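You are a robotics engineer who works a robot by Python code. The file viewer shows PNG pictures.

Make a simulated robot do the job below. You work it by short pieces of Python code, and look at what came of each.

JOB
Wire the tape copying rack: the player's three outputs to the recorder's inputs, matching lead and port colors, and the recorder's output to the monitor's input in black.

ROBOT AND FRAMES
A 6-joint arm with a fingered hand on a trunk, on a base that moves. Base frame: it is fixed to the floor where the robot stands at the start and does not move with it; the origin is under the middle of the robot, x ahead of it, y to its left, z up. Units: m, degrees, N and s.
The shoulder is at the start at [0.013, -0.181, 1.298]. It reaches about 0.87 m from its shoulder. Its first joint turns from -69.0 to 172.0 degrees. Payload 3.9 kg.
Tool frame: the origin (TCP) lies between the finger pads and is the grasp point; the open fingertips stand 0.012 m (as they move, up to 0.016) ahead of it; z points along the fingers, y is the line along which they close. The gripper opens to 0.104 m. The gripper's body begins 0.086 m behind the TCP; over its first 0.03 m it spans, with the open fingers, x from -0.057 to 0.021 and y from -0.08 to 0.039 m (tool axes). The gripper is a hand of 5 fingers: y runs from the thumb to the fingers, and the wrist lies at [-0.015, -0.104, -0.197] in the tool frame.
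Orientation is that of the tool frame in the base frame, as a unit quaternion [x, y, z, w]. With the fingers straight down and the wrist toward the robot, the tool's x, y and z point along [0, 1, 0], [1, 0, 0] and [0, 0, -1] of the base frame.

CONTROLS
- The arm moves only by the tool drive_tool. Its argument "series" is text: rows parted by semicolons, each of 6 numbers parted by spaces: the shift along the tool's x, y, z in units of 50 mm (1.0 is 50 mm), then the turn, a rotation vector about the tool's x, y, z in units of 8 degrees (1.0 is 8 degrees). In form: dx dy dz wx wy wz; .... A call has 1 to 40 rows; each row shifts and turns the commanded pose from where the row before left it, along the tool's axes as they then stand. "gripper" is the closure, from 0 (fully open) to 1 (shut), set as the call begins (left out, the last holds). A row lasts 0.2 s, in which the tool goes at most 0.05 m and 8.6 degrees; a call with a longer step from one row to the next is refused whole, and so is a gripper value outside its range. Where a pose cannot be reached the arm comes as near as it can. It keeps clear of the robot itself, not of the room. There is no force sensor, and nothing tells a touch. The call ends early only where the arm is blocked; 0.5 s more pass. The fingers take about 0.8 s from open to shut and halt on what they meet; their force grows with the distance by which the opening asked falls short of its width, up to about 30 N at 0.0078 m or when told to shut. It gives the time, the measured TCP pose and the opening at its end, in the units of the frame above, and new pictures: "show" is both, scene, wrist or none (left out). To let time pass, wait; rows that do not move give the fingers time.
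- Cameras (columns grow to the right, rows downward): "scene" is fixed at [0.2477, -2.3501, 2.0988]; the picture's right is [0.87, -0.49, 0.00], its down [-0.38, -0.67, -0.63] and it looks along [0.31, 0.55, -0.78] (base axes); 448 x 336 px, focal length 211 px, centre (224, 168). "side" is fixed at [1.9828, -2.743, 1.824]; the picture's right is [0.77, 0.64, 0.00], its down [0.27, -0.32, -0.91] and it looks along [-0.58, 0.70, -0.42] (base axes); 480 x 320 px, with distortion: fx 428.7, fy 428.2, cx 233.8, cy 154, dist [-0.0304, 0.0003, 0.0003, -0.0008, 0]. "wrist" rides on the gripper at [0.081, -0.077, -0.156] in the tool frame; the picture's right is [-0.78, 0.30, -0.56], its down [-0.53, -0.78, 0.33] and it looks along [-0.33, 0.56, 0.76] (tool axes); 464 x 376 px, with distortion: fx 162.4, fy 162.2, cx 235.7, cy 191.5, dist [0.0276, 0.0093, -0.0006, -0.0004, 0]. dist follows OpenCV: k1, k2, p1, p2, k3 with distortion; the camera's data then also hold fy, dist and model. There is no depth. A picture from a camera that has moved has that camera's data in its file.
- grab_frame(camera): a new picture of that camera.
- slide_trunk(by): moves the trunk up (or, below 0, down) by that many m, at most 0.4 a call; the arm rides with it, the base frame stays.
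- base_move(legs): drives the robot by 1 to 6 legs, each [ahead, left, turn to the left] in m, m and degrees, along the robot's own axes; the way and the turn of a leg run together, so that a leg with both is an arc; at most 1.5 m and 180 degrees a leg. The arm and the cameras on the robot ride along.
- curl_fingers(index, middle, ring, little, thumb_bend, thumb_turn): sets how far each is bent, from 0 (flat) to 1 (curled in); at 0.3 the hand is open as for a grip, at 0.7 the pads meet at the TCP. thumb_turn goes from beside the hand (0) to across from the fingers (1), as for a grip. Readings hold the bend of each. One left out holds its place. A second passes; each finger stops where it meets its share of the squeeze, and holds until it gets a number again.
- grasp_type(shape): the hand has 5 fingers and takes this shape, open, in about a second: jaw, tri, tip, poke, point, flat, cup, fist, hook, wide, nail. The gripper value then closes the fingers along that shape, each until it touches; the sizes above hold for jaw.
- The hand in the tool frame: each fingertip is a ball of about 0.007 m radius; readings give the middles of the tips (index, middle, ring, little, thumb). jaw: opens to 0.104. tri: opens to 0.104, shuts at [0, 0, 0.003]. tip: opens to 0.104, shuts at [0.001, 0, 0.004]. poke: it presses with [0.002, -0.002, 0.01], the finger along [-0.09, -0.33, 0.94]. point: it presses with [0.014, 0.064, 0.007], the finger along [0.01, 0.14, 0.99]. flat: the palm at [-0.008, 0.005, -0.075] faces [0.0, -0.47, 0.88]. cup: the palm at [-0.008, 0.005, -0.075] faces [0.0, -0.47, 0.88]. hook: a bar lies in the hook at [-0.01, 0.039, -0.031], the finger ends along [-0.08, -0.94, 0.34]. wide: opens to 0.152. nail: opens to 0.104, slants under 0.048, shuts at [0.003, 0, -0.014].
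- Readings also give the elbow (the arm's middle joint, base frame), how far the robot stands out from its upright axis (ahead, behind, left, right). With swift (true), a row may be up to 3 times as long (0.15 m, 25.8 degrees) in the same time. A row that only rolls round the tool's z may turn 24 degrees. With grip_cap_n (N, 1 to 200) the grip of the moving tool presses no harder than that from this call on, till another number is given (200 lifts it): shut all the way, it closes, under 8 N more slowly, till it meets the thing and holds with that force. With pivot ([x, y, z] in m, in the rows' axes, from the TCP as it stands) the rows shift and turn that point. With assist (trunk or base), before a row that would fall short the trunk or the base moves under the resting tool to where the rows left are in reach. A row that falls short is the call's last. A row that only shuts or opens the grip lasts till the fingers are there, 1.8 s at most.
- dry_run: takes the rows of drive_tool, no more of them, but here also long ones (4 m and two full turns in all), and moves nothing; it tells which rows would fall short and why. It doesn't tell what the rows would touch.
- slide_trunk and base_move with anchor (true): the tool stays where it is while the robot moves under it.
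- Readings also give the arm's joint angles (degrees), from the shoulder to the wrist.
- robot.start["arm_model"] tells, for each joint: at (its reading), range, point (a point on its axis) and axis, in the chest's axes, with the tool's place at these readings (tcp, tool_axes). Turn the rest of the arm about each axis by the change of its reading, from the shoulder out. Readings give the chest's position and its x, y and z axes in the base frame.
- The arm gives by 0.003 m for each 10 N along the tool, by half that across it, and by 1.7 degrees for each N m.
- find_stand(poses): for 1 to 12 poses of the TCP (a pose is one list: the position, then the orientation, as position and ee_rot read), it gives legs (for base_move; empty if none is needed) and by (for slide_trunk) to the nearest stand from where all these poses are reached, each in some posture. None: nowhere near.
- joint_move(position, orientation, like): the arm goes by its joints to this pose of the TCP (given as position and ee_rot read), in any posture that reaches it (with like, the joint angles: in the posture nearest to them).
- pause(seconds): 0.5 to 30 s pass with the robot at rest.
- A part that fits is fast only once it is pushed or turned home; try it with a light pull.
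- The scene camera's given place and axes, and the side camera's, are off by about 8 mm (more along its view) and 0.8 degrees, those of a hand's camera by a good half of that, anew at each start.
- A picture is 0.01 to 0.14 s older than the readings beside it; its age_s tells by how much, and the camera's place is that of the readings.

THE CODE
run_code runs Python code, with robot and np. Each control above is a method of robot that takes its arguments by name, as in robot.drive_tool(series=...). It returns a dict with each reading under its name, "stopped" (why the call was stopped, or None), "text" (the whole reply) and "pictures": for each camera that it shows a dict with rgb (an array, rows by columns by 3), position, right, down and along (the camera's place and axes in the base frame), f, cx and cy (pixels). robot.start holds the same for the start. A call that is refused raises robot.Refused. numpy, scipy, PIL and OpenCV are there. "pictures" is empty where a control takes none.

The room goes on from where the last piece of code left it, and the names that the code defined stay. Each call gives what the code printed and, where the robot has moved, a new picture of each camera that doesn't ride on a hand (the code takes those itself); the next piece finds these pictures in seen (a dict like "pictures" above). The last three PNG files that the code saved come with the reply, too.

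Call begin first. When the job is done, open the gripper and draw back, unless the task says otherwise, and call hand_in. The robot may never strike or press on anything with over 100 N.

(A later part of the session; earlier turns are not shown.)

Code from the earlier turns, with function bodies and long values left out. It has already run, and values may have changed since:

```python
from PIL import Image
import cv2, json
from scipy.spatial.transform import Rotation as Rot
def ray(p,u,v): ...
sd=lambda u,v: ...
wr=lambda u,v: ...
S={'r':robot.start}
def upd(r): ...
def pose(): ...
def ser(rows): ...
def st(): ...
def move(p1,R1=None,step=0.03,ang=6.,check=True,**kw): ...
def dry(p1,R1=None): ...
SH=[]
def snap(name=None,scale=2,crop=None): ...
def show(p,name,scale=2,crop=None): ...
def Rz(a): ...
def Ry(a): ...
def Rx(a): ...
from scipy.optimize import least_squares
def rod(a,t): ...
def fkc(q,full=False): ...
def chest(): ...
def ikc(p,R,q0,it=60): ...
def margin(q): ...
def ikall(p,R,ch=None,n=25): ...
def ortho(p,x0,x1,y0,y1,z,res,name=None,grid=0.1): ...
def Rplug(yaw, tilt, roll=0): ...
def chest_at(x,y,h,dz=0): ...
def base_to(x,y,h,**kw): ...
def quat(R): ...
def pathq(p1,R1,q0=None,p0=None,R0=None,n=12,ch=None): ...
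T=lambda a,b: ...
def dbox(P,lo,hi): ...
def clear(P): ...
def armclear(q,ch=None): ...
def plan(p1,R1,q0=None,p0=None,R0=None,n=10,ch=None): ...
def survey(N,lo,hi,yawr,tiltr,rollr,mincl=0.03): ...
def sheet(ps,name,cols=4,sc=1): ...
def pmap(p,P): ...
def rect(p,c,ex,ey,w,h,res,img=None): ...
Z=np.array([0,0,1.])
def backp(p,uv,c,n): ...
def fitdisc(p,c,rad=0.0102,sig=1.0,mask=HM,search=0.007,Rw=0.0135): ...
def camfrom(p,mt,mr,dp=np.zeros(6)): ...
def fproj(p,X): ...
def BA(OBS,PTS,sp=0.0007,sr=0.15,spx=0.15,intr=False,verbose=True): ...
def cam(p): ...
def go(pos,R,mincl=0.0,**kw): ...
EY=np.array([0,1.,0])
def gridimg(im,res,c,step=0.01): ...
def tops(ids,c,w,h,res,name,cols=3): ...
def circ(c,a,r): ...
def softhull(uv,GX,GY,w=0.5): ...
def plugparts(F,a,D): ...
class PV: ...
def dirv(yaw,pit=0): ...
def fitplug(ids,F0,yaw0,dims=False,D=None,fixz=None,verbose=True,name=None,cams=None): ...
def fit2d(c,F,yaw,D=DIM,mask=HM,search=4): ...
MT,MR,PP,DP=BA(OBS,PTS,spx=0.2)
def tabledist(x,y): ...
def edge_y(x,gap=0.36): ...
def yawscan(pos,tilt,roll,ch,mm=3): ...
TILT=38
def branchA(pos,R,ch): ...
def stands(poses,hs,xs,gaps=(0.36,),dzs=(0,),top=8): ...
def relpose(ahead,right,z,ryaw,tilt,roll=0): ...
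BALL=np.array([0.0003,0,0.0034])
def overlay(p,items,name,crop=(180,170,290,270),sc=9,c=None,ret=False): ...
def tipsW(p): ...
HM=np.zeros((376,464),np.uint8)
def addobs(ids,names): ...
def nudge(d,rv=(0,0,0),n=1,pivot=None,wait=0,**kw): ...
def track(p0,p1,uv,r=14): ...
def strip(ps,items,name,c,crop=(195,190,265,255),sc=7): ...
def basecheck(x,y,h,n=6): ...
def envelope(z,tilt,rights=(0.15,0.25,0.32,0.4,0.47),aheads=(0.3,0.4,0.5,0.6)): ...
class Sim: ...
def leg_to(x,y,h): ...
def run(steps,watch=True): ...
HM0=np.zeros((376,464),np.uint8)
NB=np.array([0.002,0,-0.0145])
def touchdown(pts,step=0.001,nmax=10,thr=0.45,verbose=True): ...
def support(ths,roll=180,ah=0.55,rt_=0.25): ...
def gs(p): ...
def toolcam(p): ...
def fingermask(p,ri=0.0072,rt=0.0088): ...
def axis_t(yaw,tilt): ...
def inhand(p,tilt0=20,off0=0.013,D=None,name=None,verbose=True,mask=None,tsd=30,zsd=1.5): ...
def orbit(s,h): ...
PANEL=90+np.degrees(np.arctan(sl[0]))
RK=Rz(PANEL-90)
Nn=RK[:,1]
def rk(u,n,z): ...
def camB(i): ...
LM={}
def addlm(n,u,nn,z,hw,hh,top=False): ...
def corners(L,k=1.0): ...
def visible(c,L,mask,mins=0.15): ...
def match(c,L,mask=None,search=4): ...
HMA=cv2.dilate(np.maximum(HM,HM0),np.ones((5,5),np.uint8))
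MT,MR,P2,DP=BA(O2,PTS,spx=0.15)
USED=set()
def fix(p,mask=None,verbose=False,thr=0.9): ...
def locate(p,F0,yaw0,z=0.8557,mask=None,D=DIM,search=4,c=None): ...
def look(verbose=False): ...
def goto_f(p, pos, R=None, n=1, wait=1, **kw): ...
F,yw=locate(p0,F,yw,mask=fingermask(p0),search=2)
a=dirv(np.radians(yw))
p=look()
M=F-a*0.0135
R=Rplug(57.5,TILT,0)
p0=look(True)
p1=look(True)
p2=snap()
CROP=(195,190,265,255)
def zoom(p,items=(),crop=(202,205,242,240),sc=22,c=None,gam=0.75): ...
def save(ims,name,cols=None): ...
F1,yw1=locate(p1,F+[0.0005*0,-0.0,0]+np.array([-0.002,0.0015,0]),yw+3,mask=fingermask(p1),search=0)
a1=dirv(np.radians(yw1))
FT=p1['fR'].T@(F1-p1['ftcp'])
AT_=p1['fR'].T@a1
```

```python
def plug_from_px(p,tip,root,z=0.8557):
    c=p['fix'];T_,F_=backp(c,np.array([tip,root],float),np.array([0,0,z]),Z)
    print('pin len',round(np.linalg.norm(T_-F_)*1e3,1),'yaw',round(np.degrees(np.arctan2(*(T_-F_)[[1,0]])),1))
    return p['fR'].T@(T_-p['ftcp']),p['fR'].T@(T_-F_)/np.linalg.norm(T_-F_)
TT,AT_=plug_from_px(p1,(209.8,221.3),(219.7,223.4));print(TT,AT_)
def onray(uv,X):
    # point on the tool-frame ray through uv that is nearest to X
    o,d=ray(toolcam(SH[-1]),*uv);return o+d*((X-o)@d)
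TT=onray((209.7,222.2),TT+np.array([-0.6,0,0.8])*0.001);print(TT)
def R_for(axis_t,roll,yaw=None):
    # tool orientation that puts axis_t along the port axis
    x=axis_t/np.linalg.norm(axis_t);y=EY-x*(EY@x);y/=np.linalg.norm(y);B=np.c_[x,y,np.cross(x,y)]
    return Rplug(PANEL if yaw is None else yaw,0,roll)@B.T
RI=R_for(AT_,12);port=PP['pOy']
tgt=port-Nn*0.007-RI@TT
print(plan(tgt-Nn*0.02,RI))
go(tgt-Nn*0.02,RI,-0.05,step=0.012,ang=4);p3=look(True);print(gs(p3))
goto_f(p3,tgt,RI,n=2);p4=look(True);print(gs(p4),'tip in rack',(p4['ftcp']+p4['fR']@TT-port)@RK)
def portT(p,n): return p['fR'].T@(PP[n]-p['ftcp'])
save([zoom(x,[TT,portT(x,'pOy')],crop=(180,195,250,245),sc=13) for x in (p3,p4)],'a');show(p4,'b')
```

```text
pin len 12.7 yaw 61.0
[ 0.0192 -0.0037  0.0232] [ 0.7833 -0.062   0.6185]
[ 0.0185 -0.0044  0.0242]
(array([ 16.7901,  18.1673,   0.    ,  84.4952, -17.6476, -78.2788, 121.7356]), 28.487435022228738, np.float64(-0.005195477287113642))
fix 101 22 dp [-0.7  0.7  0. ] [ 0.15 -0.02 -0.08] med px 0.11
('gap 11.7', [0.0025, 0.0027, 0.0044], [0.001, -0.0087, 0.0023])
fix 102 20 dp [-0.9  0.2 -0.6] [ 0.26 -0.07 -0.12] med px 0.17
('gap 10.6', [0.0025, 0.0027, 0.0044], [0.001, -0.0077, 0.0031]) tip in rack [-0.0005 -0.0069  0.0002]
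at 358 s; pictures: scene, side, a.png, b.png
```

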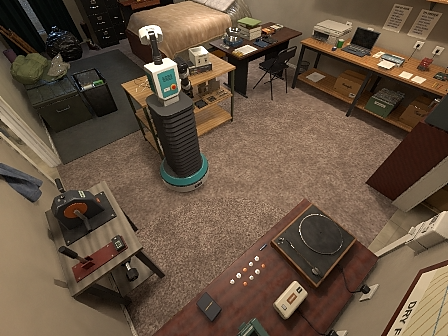

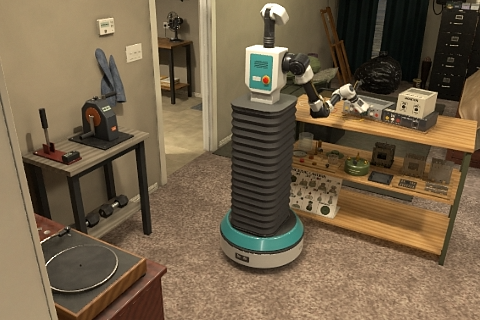

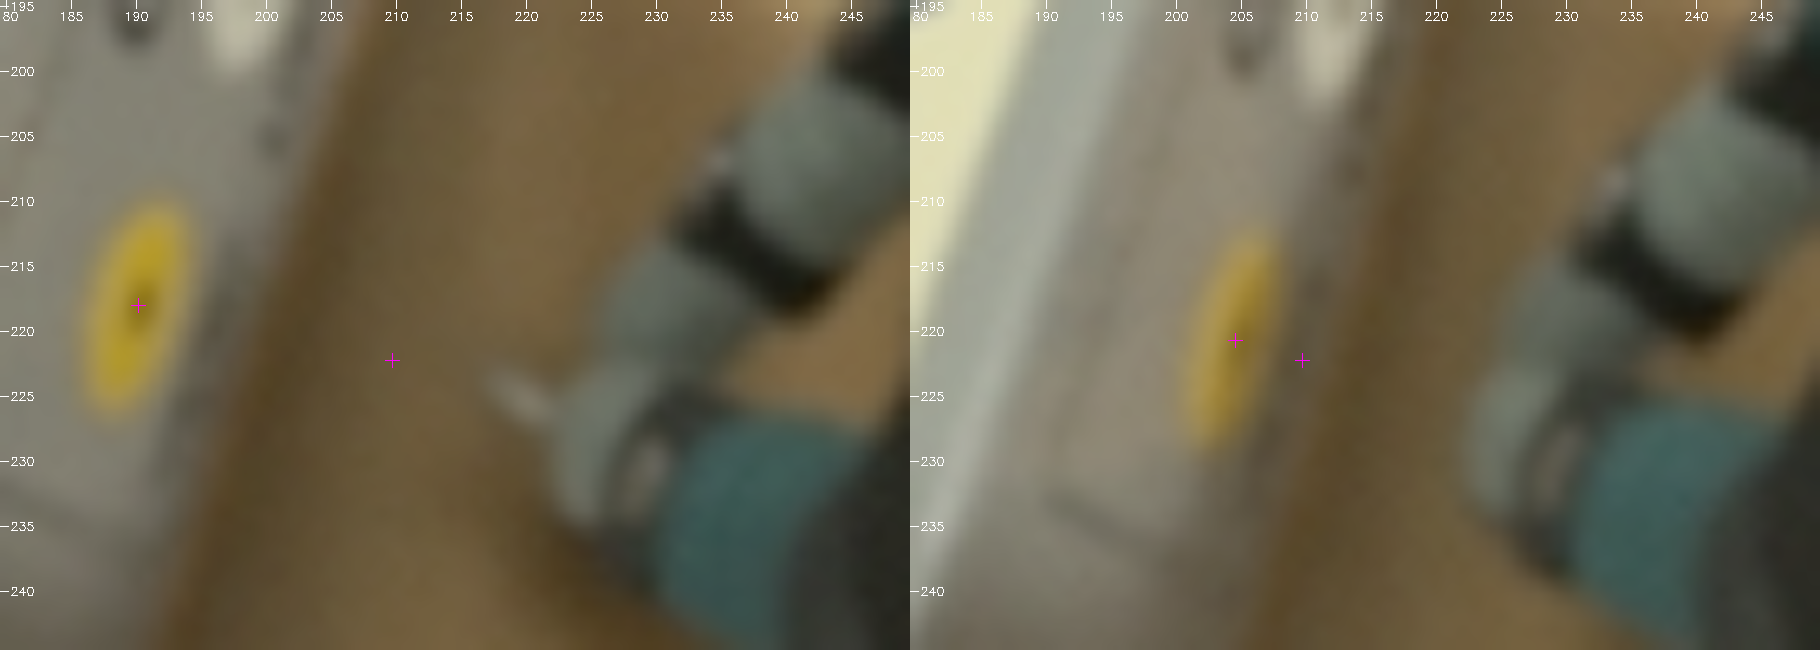

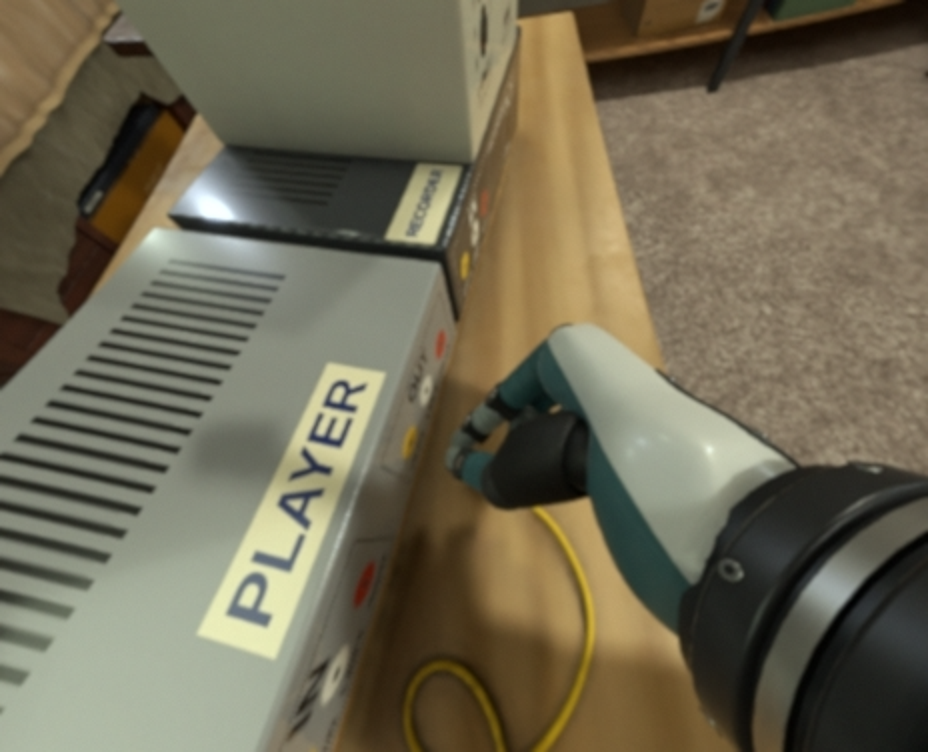

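```python
nudge(-Nn*0.06+Z*0.03,n=3)
upd(robot.grasp_type(shape='nail'));upd(robot.drive_tool(series='0 0 0 0 0 0',gripper=0.78))
go([0.945,-0.19,0.905],Rplug(95,25,15),-0.01);p=look(True);show(p,'b')
ortho(p['fix'],0.7,1.1,-0.3,-0.03,0.8557,0.0004,'a',0.02);
```

```text
fix 103 20 dp [-1.6  0.3  0.6] [ 0.05 -0.18  0.04] med px 0.09
at 363 s; pictures: scene, side, b.png, a.png
```

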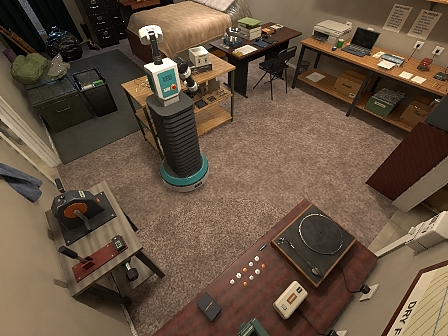

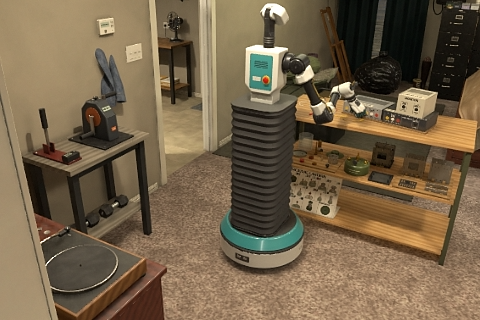

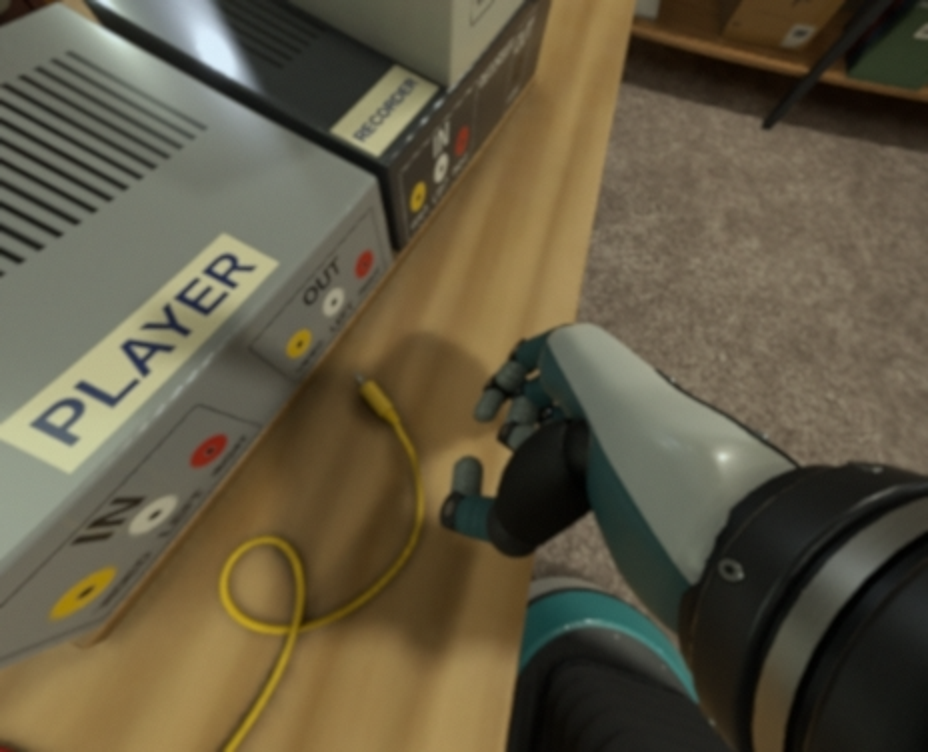

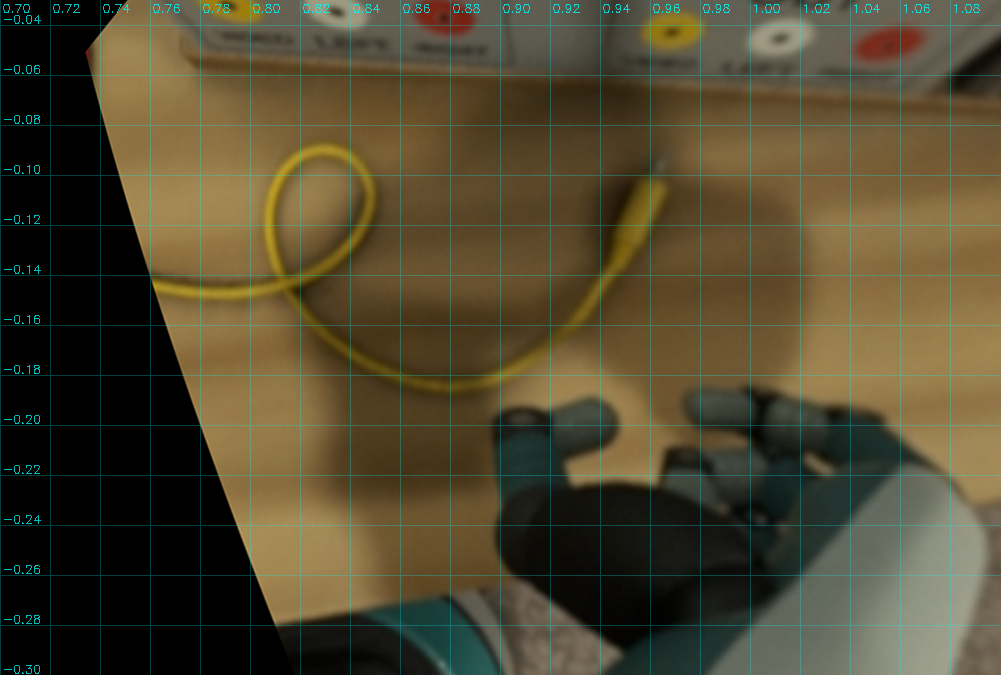

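```python
F,yw=locate(p,[0.9625,-0.103,0.856],66,mask=HM0,search=2)
upd(robot.drive_tool(series='0 0 0 0 0 0',gripper=0.93))
h=S['r']['robot x, y, heading'][2];SUP=[]
for dy,tilt in [(0,20),(0,15),(0,10),(0,5),(0,0),(0,-5),(15,0),(30,0),(-15,0),(-15,10),(15,10)]:
    if go([0.93,-0.22,0.90],Rplug(h+dy,tilt,0),-0.01,check=False) is None: continue
    bx,by,h_=S['r']['robot x, y, heading'];f=dirv(np.radians(h_));pp,R=pose()
    s_=S['r']['stands out'][0]-(pp-[bx,by,0])@f;SUP.append((R.T@f,s_));print(dy,tilt,np.round(R.T@f,3),round(s_,4))
```

```text
F [ 0.961  -0.1035  0.8557] yaw 65.2 rms 4.4 frac 1.00
0 20 [ 0.94  -0.001  0.342] 0.006
0 15 [ 0.966 -0.002  0.259] 0.0072
0 10 [0.985 0.    0.17 ] 0.0081
0 5 [ 0.996 -0.     0.09 ] 0.0162
0 0 [1.    0.001 0.004] 0.0325
0 -5 [ 0.996 -0.    -0.089] 0.0504
15 0 [ 0.966  0.259 -0.001] 0.0297
30 0 [0.866 0.5   0.002] 0.0366
-15 0 [ 0.965 -0.261 -0.004] 0.0625
-15 10 [ 0.951 -0.26   0.168] 0.0274
15 10 [0.95  0.261 0.169] 0.0163
at 376 s; pictures: scene, side
```

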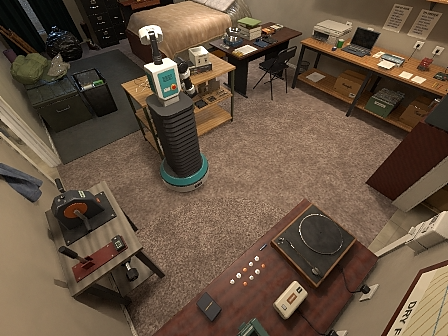

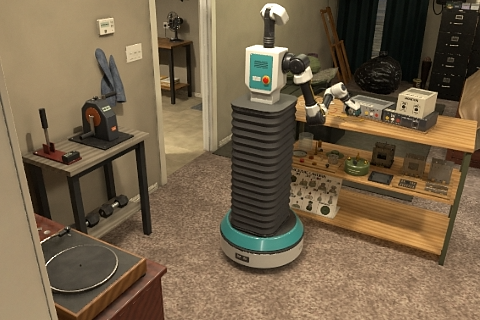

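```python
upd(robot.drive_tool(series='0 0 0 0 0 0',gripper=0.78))
NT=8;a=dirv(np.radians(yw));M=F-a*0.015;R=Rplug(yw,NT)
print(plan(np.r_[M[:2],0.86]-R@NB,R))
go(np.r_[M[:2],0.89]-R@NB+[0,-0.01,0],R,-0.03)
go(np.r_[M[:2],0.868]-R@NB,R,-0.05,step=0.01);p=look(True)
F,yw=locate(p,F,yw,mask=fingermask(p),search=0);a=dirv(np.radians(yw));M=F-a*0.015
print('ball',p['ftcp']+p['fR']@NB,'M',M)
save([zoom(p,[(F,a)],crop=(200,190,270,250),sc=14,c=p['fix'])],'a');show(p,'b')
```

```text
(array([ 50.2061,  10.3554,   0.    ,  25.1115, -29.5116, -86.8338, 123.2117]), 21.24783614847216, np.float64(-0.03))
fix 104 4 dp [-1.1  1.  -0.4] [-0.03  0.08  0.07] med px 0.06
F [ 0.9548 -0.1003  0.8557] yaw 39.7 rms 12.0 frac 0.68
ball [ 0.9562 -0.1174  0.8675] M [ 0.9433 -0.1098  0.8557]
at 381 s; pictures: scene, side, a.png, b.png
```

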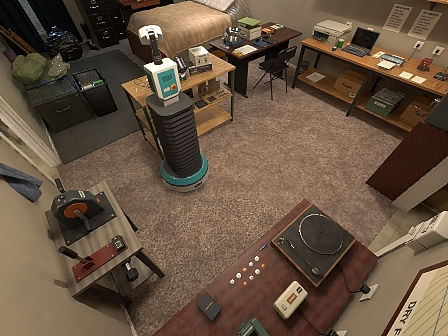

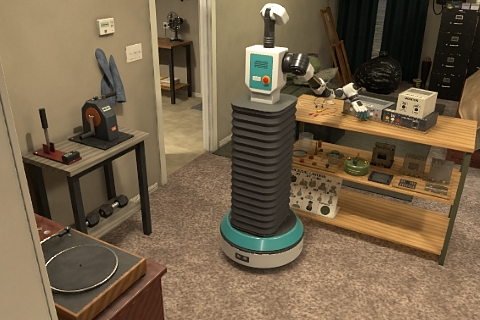

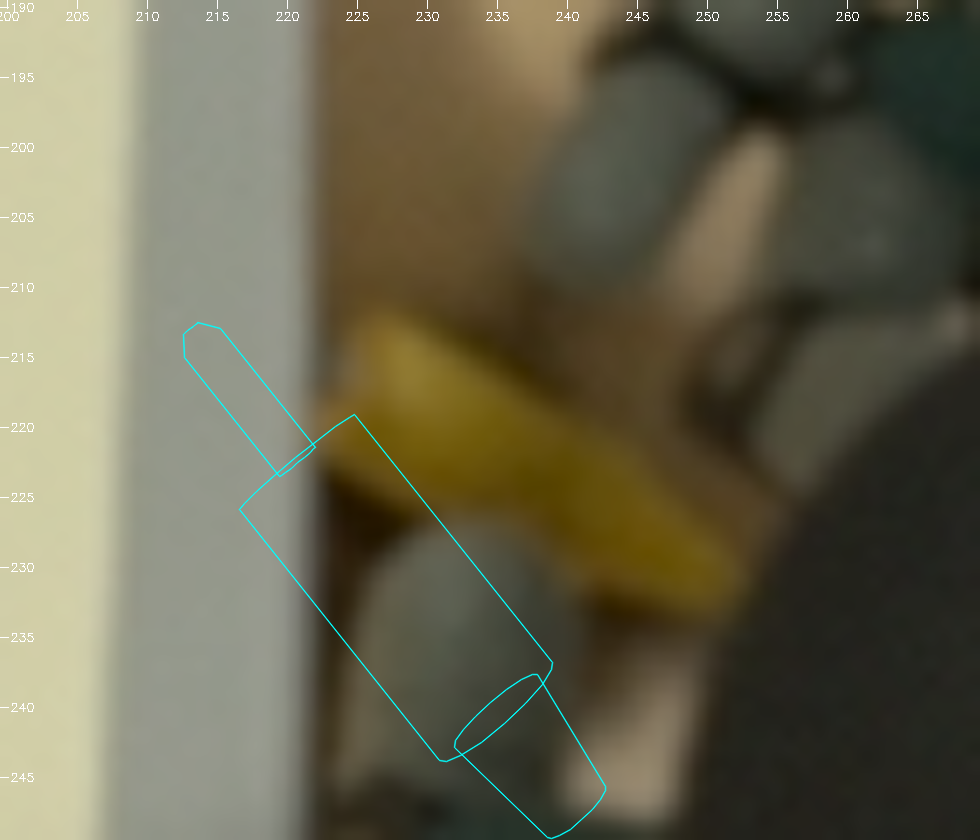

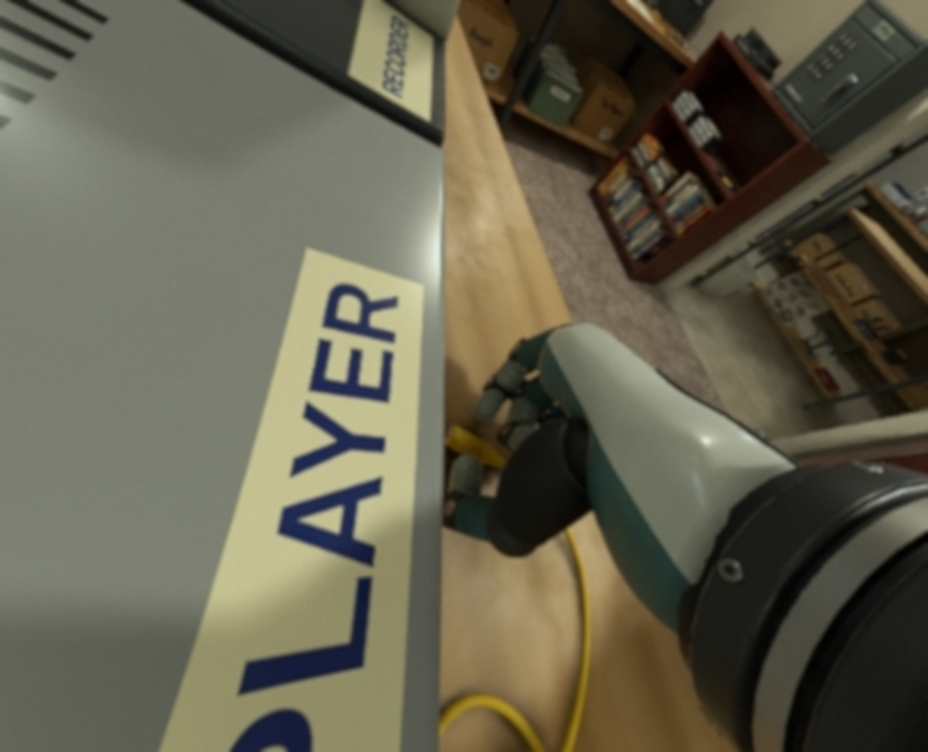

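```python
F,yw=np.array([0.9615,-0.1035,0.8557]),65.2;a=dirv(np.radians(yw));M=F-a*0.015
goto_f(p,np.r_[M[:2],0.8555]-R@NB,R,n=4);p0=look(True);print('ball',p0['ftcp']+p0['fR']@NB,gs(p0))
upd(robot.drive_tool(series='0 0 0 0 0 0',gripper=1.0,grip_cap_n=5));p1=look(True);print(gs(p1))
nudge([0,0,0.008],wait=1);nudge(-a*0.035+Z*0.006,n=3,wait=1);p2=look();print(gs(p2));ps=[p0,p1,p2]
for cap in (10,20,30):
    upd(robot.drive_tool(series='0 0 0 0 0 0',gripper=1.0,grip_cap_n=cap));upd(robot.pause(seconds=1.5));x=look();print(cap,gs(x));ps.append(x)
ZC=(208,200,258,245)
FT=p0['fR'].T@(F-p0['ftcp']);AT_=p0['fR'].T@a
save([zoom(x,[(FT,AT_)],crop=ZC,sc=12) for x in ps],'a',3)
```

```text
fix 105 3 dp [-0.9  1.5 -0. ] [-0.04 -0.02 -0.04] med px 0.04
ball [ 0.9552 -0.1168  0.8574] ('gap 37.4', [0.0021, 0.0188, -0.014], [0.0018, -0.0186, -0.0147])
fix: only ['top2', 'top3']
('gap 23.3', [0.004, 0.0097, -0.014], [0.0018, -0.0133, -0.0166])
fix: only ['top4']
('gap 23.8', [0.0034, 0.0101, -0.014], [0.0018, -0.0136, -0.0144])
fix: only ['top4']
10 ('gap 22.5', [0.0031, 0.0091, -0.0136], [0.002, -0.0133, -0.0148])
fix: only ['top4']
20 ('gap 22.4', [0.0031, 0.0091, -0.0136], [0.0029, -0.0132, -0.0151])
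fix: only ['top4']
30 ('gap 19.2', [0.0041, 0.0076, -0.0145], [0.0018, -0.0115, -0.0147])
at 395 s; pictures: scene, side, a.png
```

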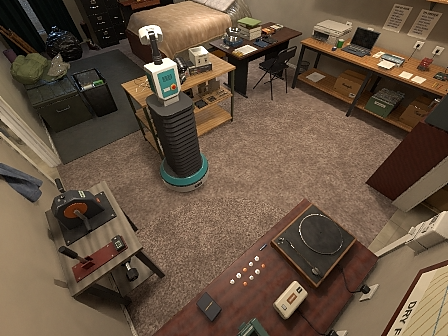

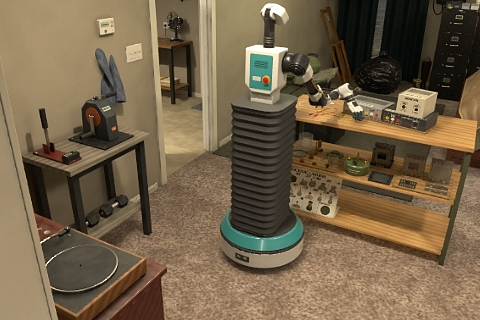

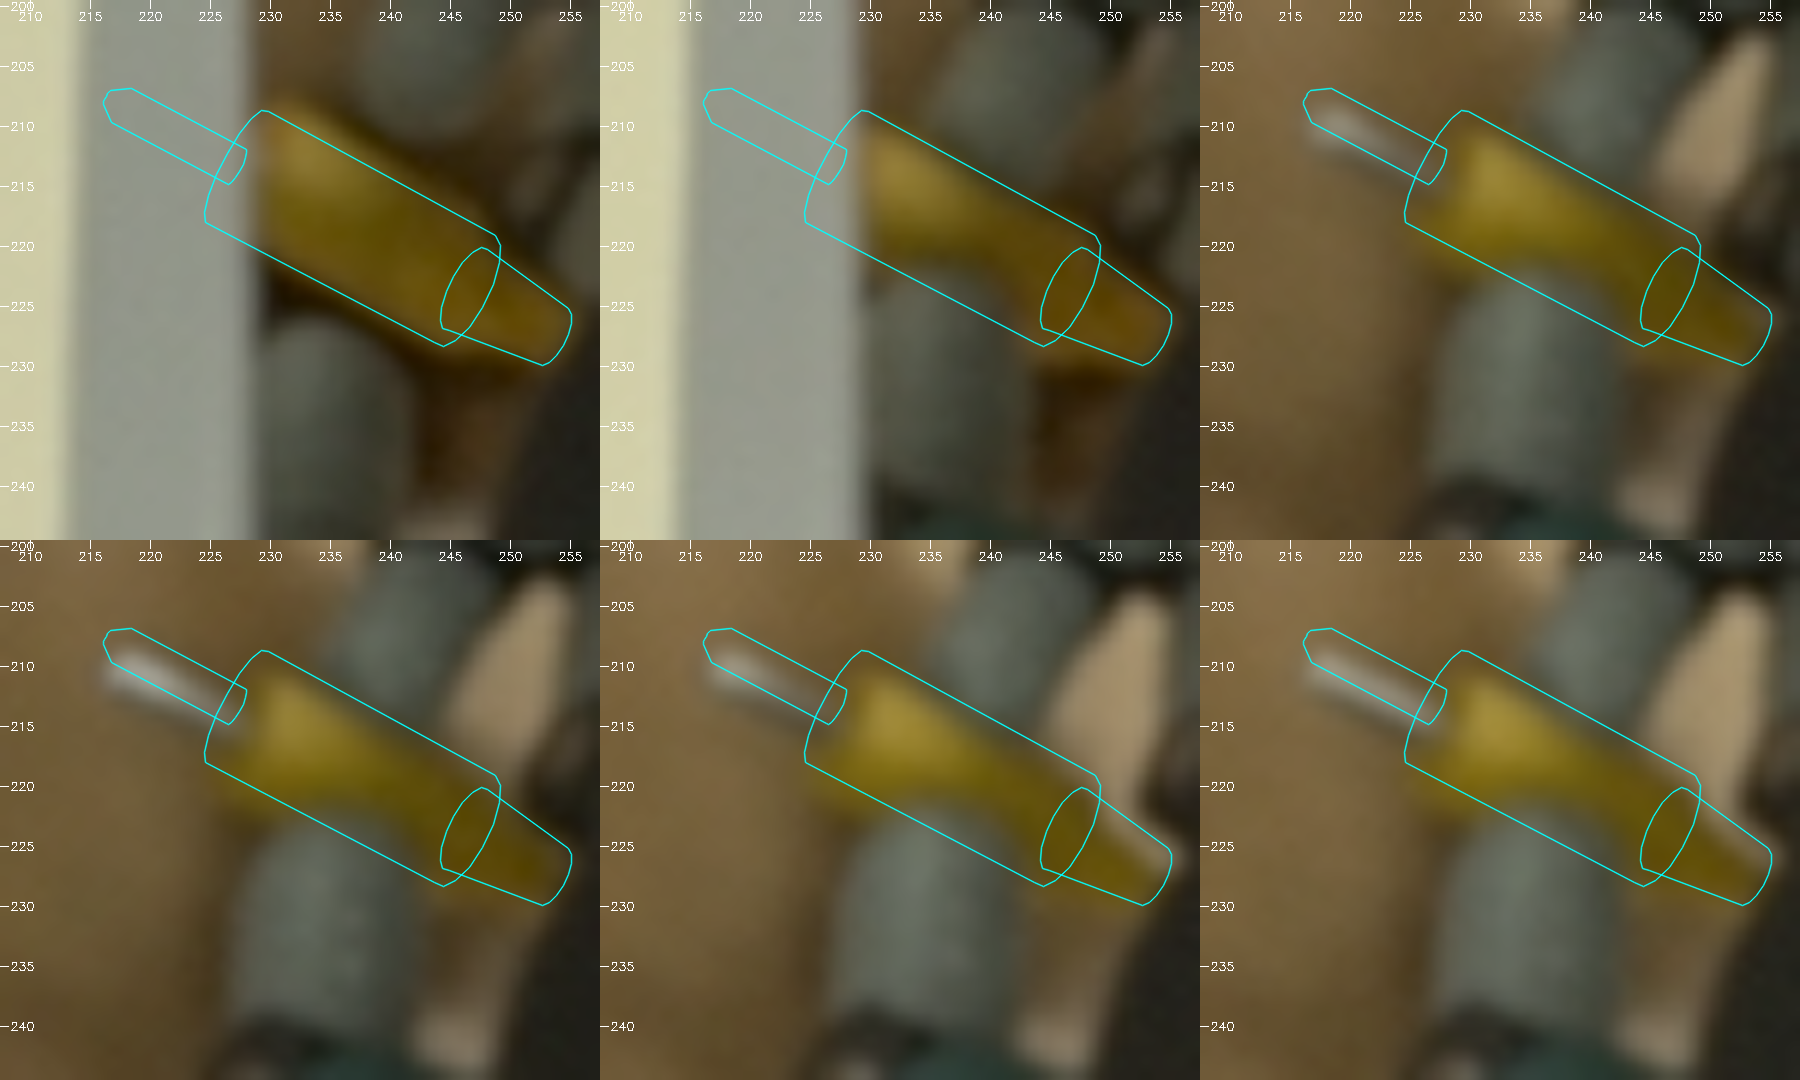

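```python
from scipy.ndimage import map_coordinates,spline_filter
def ppm(c,L):
    u0=fproj(c,L['X'])[0];return np.linalg.svd(np.c_[fproj(c,L['X']+1e-3*L['e1'])[0]-u0,fproj(c,L['X']+1e-3*L['e2'])[0]-u0])[1]
def match(c,L,mask=None,search=3):
    mask=HM if mask is None else mask
    if visible(c,L,mask)<0.1: return None
    sc_=ppm(c,L);ratio=np.sqrt(sc_.prod()/ppm(L['refcam'],L).prod());stp=max(1.,sc_.max()*0.8)
    uv=fproj(c,corners(L));x0,y0=np.floor(uv.min(0)).astype(int)-3;x1,y1=np.ceil(uv.max(0)).astype(int)+4
    GX,GY=np.meshgrid(x0+(np.arange((x1-x0)*2)+0.5)/2-0.5,y0+(np.arange((y1-y0)*2)+0.5)/2-0.5)
    W=backp(c,np.stack([GX,GY],-1),L['X'],L['nr']).reshape(*GX.shape,3)
    ru,rv=pmap(L['refcam'],W+(L['X0']-L['X']))
    T=cv2.remap(L['refcam']['rgb'].astype('f4'),ru.astype('f4'),rv.astype('f4'),cv2.INTER_CUBIC,borderMode=cv2.BORDER_REPLICATE)
    T=cv2.resize(cv2.GaussianBlur(T,(0,0),1.3),(x1-x0,y1-y0),interpolation=cv2.INTER_AREA)
    m=np.zeros((y1-y0,x1-x0),np.uint8);cv2.fillPoly(m,[np.round((uv-[x0,y0])*16).astype(np.int32)],1,8,4);m=m>0
    if m.sum()<40: return None
    if m.sum()>2500: m[1::2]=False;m[:,1::2]=False
    yy,xx=np.nonzero(m);t=T[m];Q=np.linalg.qr(np.c_[np.ones(len(t)),(xx-xx.mean())/20,(yy-yy.mean())/20])[0]
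    tc=(t-Q@(Q.T@t)).ravel();tc/=np.linalg.norm(tc)
    I=c['rgb'].astype('f4')
    if ratio>1.1: I=cv2.GaussianBlur(I,(0,0),1.1*np.sqrt(ratio**2-1))
    xa,ya=max(x0-20,0),max(y0-20,0);sub=I[ya:y1+20,xa:x1+20]
    sp=[spline_filter(sub[...,k],3,mode='nearest') for k in range(3)]
    def vec(s_):
        v=np.stack([map_coordinates(sp[k],[yy+y0-ya+s_[1],xx+x0-xa+s_[0]],order=3,prefilter=False,mode='nearest') for k in range(3)],1)
        v=(v-Q@(Q.T@v)).ravel();return v/np.linalg.norm(v)
    G=[stp*np.array([i,j],float) for i in range(-search,search+1) for j in range(-search,search+1)]
    s0=max(G,key=lambda g:vec(g)@tc)
    s=least_squares(lambda x:vec(x)-tc,s0+0.01,max_nfev=15,xtol=1e-4)
    return fproj(c,L['X'])[0]+s.x,float(vec(s.x)@tc)
for x in ps: fix(x,verbose=True)
print(FT,AT_)
ps=[ps[-1]]
for j in range(2):
    for k in range(2):
        nudge([0.02,-0.02,0.04],rv=[0,0,25],n=4);nudge([-0.02,0.02,-0.04],rv=[0,0,-25],n=4)
    ps.append(snap());print(gs(ps[-1]))
save([zoom(x,[(FT,AT_)],crop=ZC,sc=12) for x in ps],'a',3)
```

```text
fix 105 3 dp [-0.9  1.5 -0. ] [-0.04 -0.05 -0.08] med px 0.04
fix: only ['top2', 'top3']
fix: only ['top4']
fix: only ['top4']
fix: only ['top4']
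fix: only ['top4']
[ 0.0163  0.0002 -0.0106] [ 0.9892 -0.0009  0.1468]
('gap 19.2', [0.0041, 0.0076, -0.0145], [0.0018, -0.0115, -0.0147])
('gap 19.1', [0.0048, 0.0076, -0.0128], [0.0042, -0.0113, -0.0158])
at 406 s; pictures: scene, side, a.png
```

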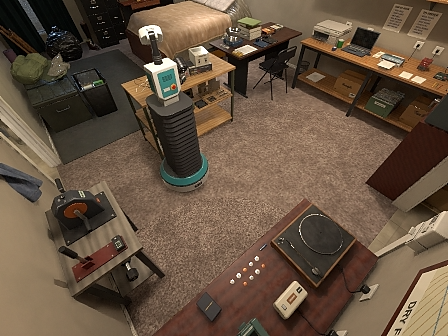

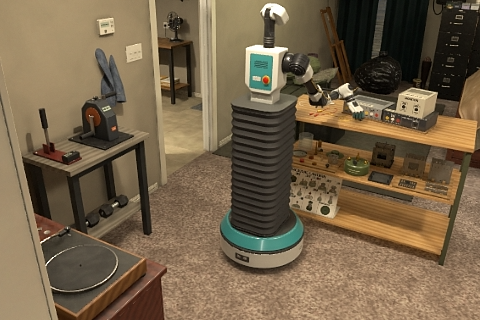

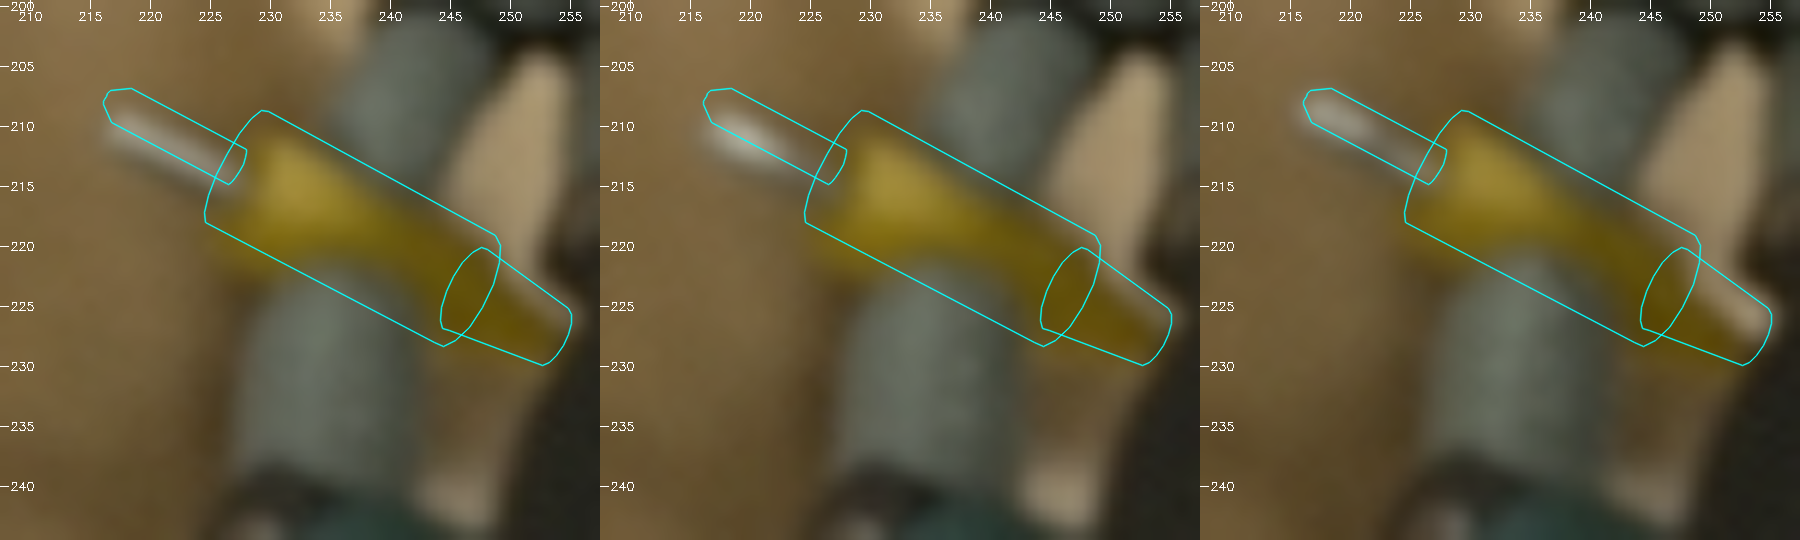

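```python
def insposes(n,roll,tilt=5):
    R=Rplug(PANEL,tilt,roll);return [(PP[n]-Nn*d-R@np.array([0.0297,0,-0.01]),R) for d in (-0.0135,0.04)]
for n,roll in [('rIw',-25),('rIy',-25),('rIr',0),('pOw',30),('rO',58),('mI',0)]:
    print(n,roll);x=PP[n][0]
    o=stands(insposes(n,roll),range(85,136,10),np.arange(x-0.65,x-0.15,0.06),dzs=(0,),top=3)
```

```text
rIw -25
(33, 125, 0.55, -0.688, 0, [[-5, 55, 49, 0, -77, 117], [-33, 66, 72, 18, -82, 135]], 0.022)
(26, 95, 0.73, -0.657, 0, [[34, 7, 46, -56, -85, 103], [23, 7, 64, -55, -89, 98]], 0.022)
(25, 105, 0.61, -0.678, 0, [[31, 28, 40, -39, -76, 104], [16, 31, 62, -32, -86, 103]], 0.022)
rIy -25
(30, 125, 0.52, -0.694, 0, [[0, 54, 45, -3, -75, 115], [-29, 64, 69, 15, -82, 131]], 0.022)
(26, 95, 0.7, -0.664, 0, [[36, 7, 42, -57, -84, 105], [24, 7, 62, -55, -89, 99]], 0.022)
(24, 105, 0.64, -0.674, 0, [[29, 23, 48, -42, -84, 104], [16, 25, 67, -38, -91, 102]], 0.022)
rIr 0
(30, 115, 0.65, -0.672, 0, [[5, 54, 67, 17, -85, 106], [-24, 70, 86, 36, -81, 127]], 0.027)
(25, 105, 0.65, -0.672, 0, [[28, 37, 53, -5, -83, 93], [11, 43, 74, 5, -90, 100]], 0.027)
(24, 85, 0.77, -0.651, 0, [[41, 2, 49, -35, -84, 90], [30, 3, 68, -34, -91, 86]], 0.027)
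pOw 30
(24, 105, 0.53, -0.692, 0, [[41, 39, 41, 22, -85, 83], [19, 47, 69, 37, -91, 96]], 0.1)
(23, 115, 0.59, -0.682, 0, [[7, 57, 75, 48, -87, 109], [-43, 96, 93, 82, -48, 133]], 0.1)
(23, 115, 0.65, -0.672, 0, [[5, 53, 85, 45, -92, 117], [-18, 70, 101, 59, -77, 134]], 0.1)
rO 58
(33, 105, 0.94, -0.623, 0, [[3, 56, 86, 75, -82, 108], [-19, 73, 99, 89, -61, 114]], 0.022)
(32, 105, 1.0, -0.612, 0, [[1, 51, 97, 69, -83, 117], [-18, 66, 109, 78, -65, 125]], 0.022)
(30, 105, 0.88, -0.633, 0, [[10, 56, 71, 75, -85, 96], [-14, 72, 87, 93, -66, 102]], 0.022)
mI 0
(22, 85, 0.67, -0.668, 0, [[56, 14, 38, -27, -82, 80], [42, 17, 63, -23, -93, 76]], 0.062)
(19, 95, 0.61, -0.678, 0, [[54, 30, 34, -17, -78, 79], [36, 36, 62, -7, -91, 79]], 0.062)
(17, 105, 0.61, -0.678, 0, [[36, 45, 52, 0, -87, 83], [-49, 111, 84, 71, -56, 133]], 0.062)
at 406 s; pictures: none, as the robot has not moved
```

```python
HMT=HMA.copy();HMT[:,:243]=0
def fix(p,mask=None,verbose=False,thr=0.9):
    c=cam(p);X=[];UV=[];names=[]
    for n,L in LM.items():
        if n[0]=='d' and n[1:] in USED: continue
        near=np.linalg.norm(L['X']-c['position'])<0.15
        f=match(c,L,(HMT if near else HMA) if mask is None else mask,search=2)
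        if f is not None and f[1]>thr: X.append(L['X']);UV.append(f[0]);names.append(n)
    p['nfix']=len(X)
    if len(X)<3: print('fix: only',names);p['fix']=c;p['ftcp'],p['fR']=p['tcp'],p['R'];return c
    X=np.array(X);UV=np.array(UV);w=0.08+0.06*162e-3/np.linalg.norm(X-c['position'],axis=1)[:,None]
    def res(x): return np.r_[((fproj(camfrom(p,MT,MR,x*1e-3),X)-UV)/w).ravel(),x[:3]/1.0,np.degrees(x[3:]*1e-3)/0.15]
    s=least_squares(res,np.zeros(6));s=least_squares(res,s.x,loss='cauchy',f_scale=2.0)
    c=camfrom(p,MT,MR,s.x*1e-3);e=fproj(c,X)-UV
    p['fix']=c;p['ftcp']=p['tcp']+s.x[:3]*1e-3;p['fR']=Rot.from_rotvec(s.x[3:]*1e-3).as_matrix()@p['R']
    if verbose: print('fix',p['id'],len(X),'dp',np.round(s.x[:3],1),np.round(np.degrees(s.x[3:]*1e-3),2),'med px %.2f'%np.median(np.linalg.norm(e,axis=1)))
    return c
AX_=axis_t(np.radians(1.5),np.radians(5));TT=onray((215.8,208.0),np.array([0.030,-0.0005,-0.010]));print(TT)
RI=R_for(AX_,5);port=PP['pOy']
def tipoff(p,n): return np.round((p['ftcp']+p['fR']@TT-PP[n])@RK*1e3,1)
tgt=port-Nn*0.025-RI@TT
print(plan(tgt,RI),plan(tgt+Nn*0.04,RI))
go(tgt,RI,-0.05,step=0.012,ang=4);p3=look(True);print(gs(p3),tipoff(p3,'pOy'))
save([zoom(p3,[(TT-AX_*0.0135,AX_),portT(p3,'pOy')],crop=(190,190,260,245),sc=14)],'a');show(p3,'b')
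```

```text
[ 0.0304 -0.0011 -0.0096]
(array([ 36.781 ,  14.6482,   0.    ,  57.9182, -20.4565, -92.1088,  93.7959]), 18.17474683476233, np.float64(-0.02296785676608834)) (array([ 47.8928,  13.7631,   0.    ,  38.3038, -22.9859, -83.3823,  95.7271]), 19.62223897502311, np.float64(-0.02297365342354238))
fix 113 7 dp [-0.3  0.7  0.1] [-0.02 -0.15 -0.21] med px 0.14
('gap 19.7', [0.0033, 0.0074, -0.0131], [0.003, -0.0122, -0.015]) [  0.3 -24.2   1.1]
at 408 s; pictures: scene, side, a.png, b.png
```

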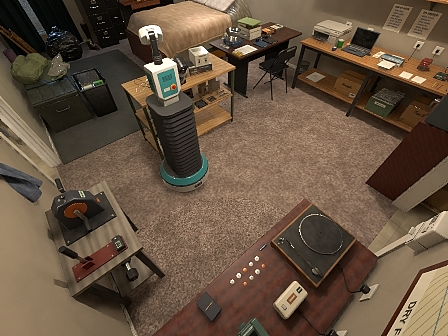

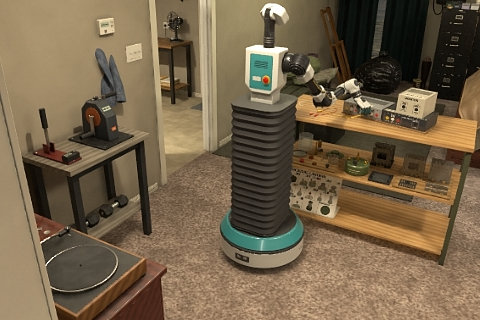

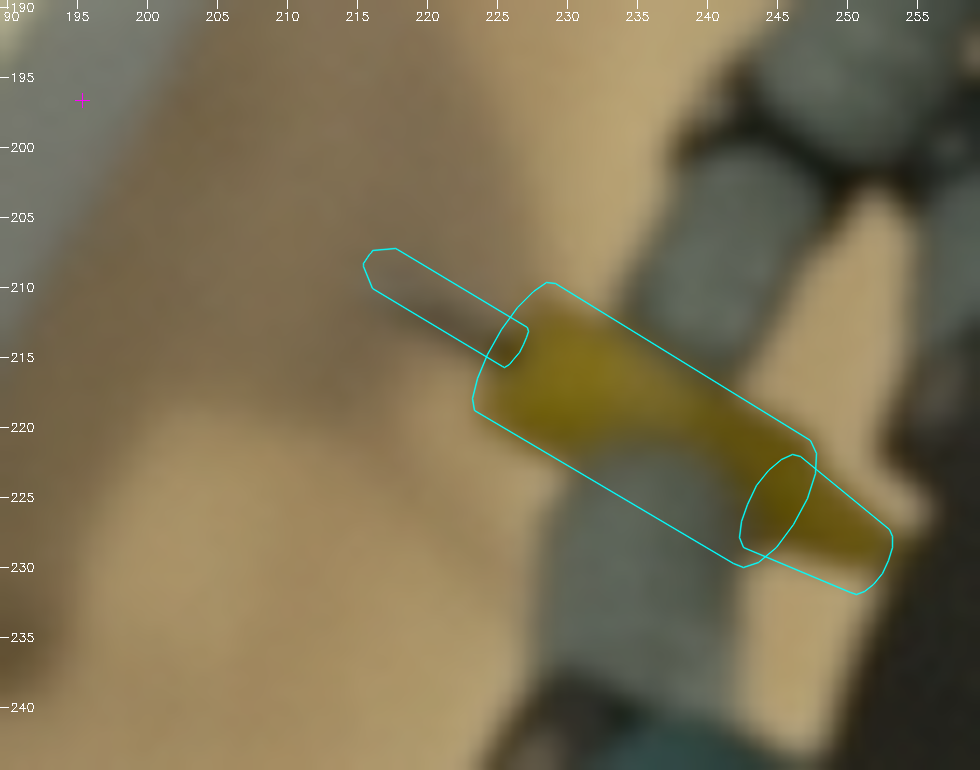

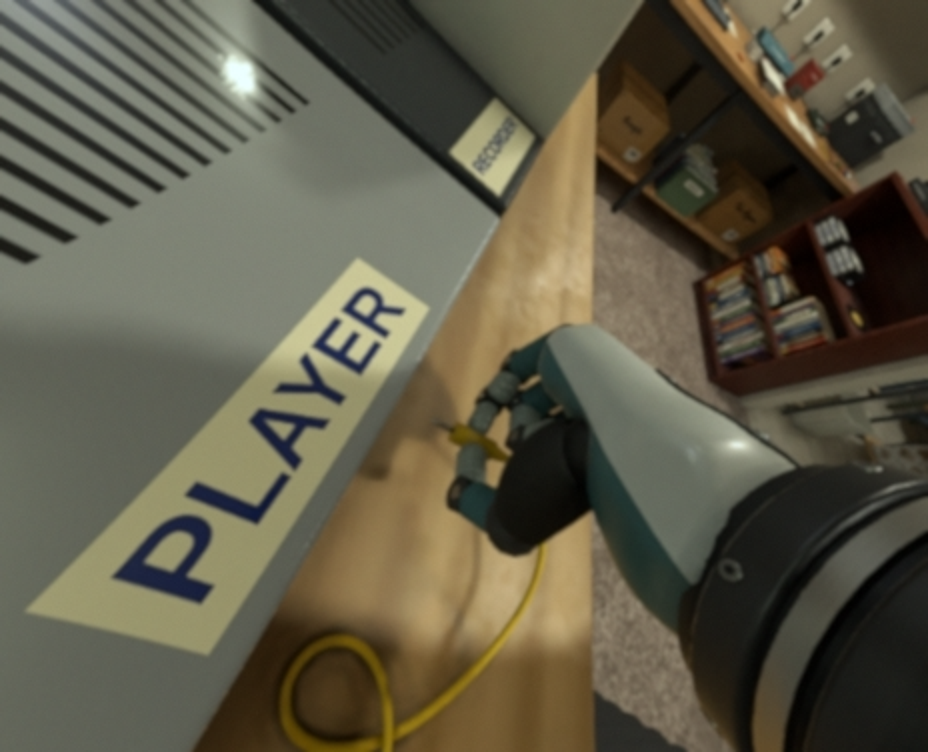

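```python
sel=[SH[107],SH[110],SH[111],SH[112],SH[113]];rs_=[]
for x in sel:
    inhand(x,6,0.014,tsd=20,zsd=1.0)
    rs_.append(inhand(x,6,0.014,tsd=0.3,zsd=0.5))
def chroma(p,k=0.68,g=2.5):
    im=p['rgb'].astype(float);v=(im[...,2]-k*im[...,1])*g+128;q=dict(p);q['rgb']=np.clip(np.dstack([v]*3),0,255).astype('u1');return q
save([zoom(x,[r_],crop=ZC,sc=9) for x,r_ in list(zip(sel,rs_))[1:]]+[zoom(chroma(x),[r_],crop=ZC,sc=9,gam=1) for x,r_ in list(zip(sel,rs_))[1:]],'a',4)
```

```text
107 along 13.3 y -0.5 out 2.1 yaw 9.2 tilt 19.9 sd [0.2 0.4 0.8 1.2 2.4] rms 7.9 tip [ 0.0267  0.0025 -0.0032]
107 along 13.0 y -2.4 out 1.9 yaw 7.7 tilt 6.1 sd [0.3 0.3 0.5 0.7 0.3] rms 7.8 tip [ 0.0285 -0.0001 -0.0095]
110 along 13.8 y -2.0 out 3.1 yaw 12.7 tilt 18.1 sd [0.2 0.4 0.7 1.  1.9] rms 7.9 tip [ 0.0273  0.0025 -0.0034]
110 along 13.7 y -2.7 out 2.1 yaw 7.5 tilt 6.1 sd [0.2 0.3 0.4 0.5 0.3] rms 8.2 tip [ 0.0296 -0.0006 -0.0097]
111 along 22.7 y -4.9 out 3.2 yaw 27.1 tilt 52.2 sd [0.7 0.4 0.9 0.5 1.4] rms 7.9 tip [0.0202 0.0102 0.0128]
111 along 14.5 y -3.4 out 2.1 yaw 7.6 tilt 6.2 sd [0.2 0.3 0.5 0.6 0.3] rms 10.1 tip [ 0.0303 -0.0012 -0.0095]
112 along 14.3 y -3.0 out 3.3 yaw 18.9 tilt 20.4 sd [0.2 0.4 0.8 1.3 2.7] rms 8.4 tip [ 0.028   0.0046 -0.0021]
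112 along 13.7 y -3.3 out 2.0 yaw 11.3 tilt 6.0 sd [0.2 0.3 0.5 0.7 0.3] rms 8.0 tip [ 0.0308  0.0006 -0.0095]
113 along 13.3 y -0.1 out 2.3 yaw -4.2 tilt 0.2 sd [0.4 0.3 0.7 0.7 1.6] rms 7.5 tip [ 0.0299 -0.004  -0.0117]
113 along 13.7 y -0.2 out 2.1 yaw -1.5 tilt 5.9 sd [0.2 0.2 0.4 0.3 0.3] rms 8.0 tip [ 0.03   -0.0028 -0.0092]
at 408 s; pictures: a.png
```

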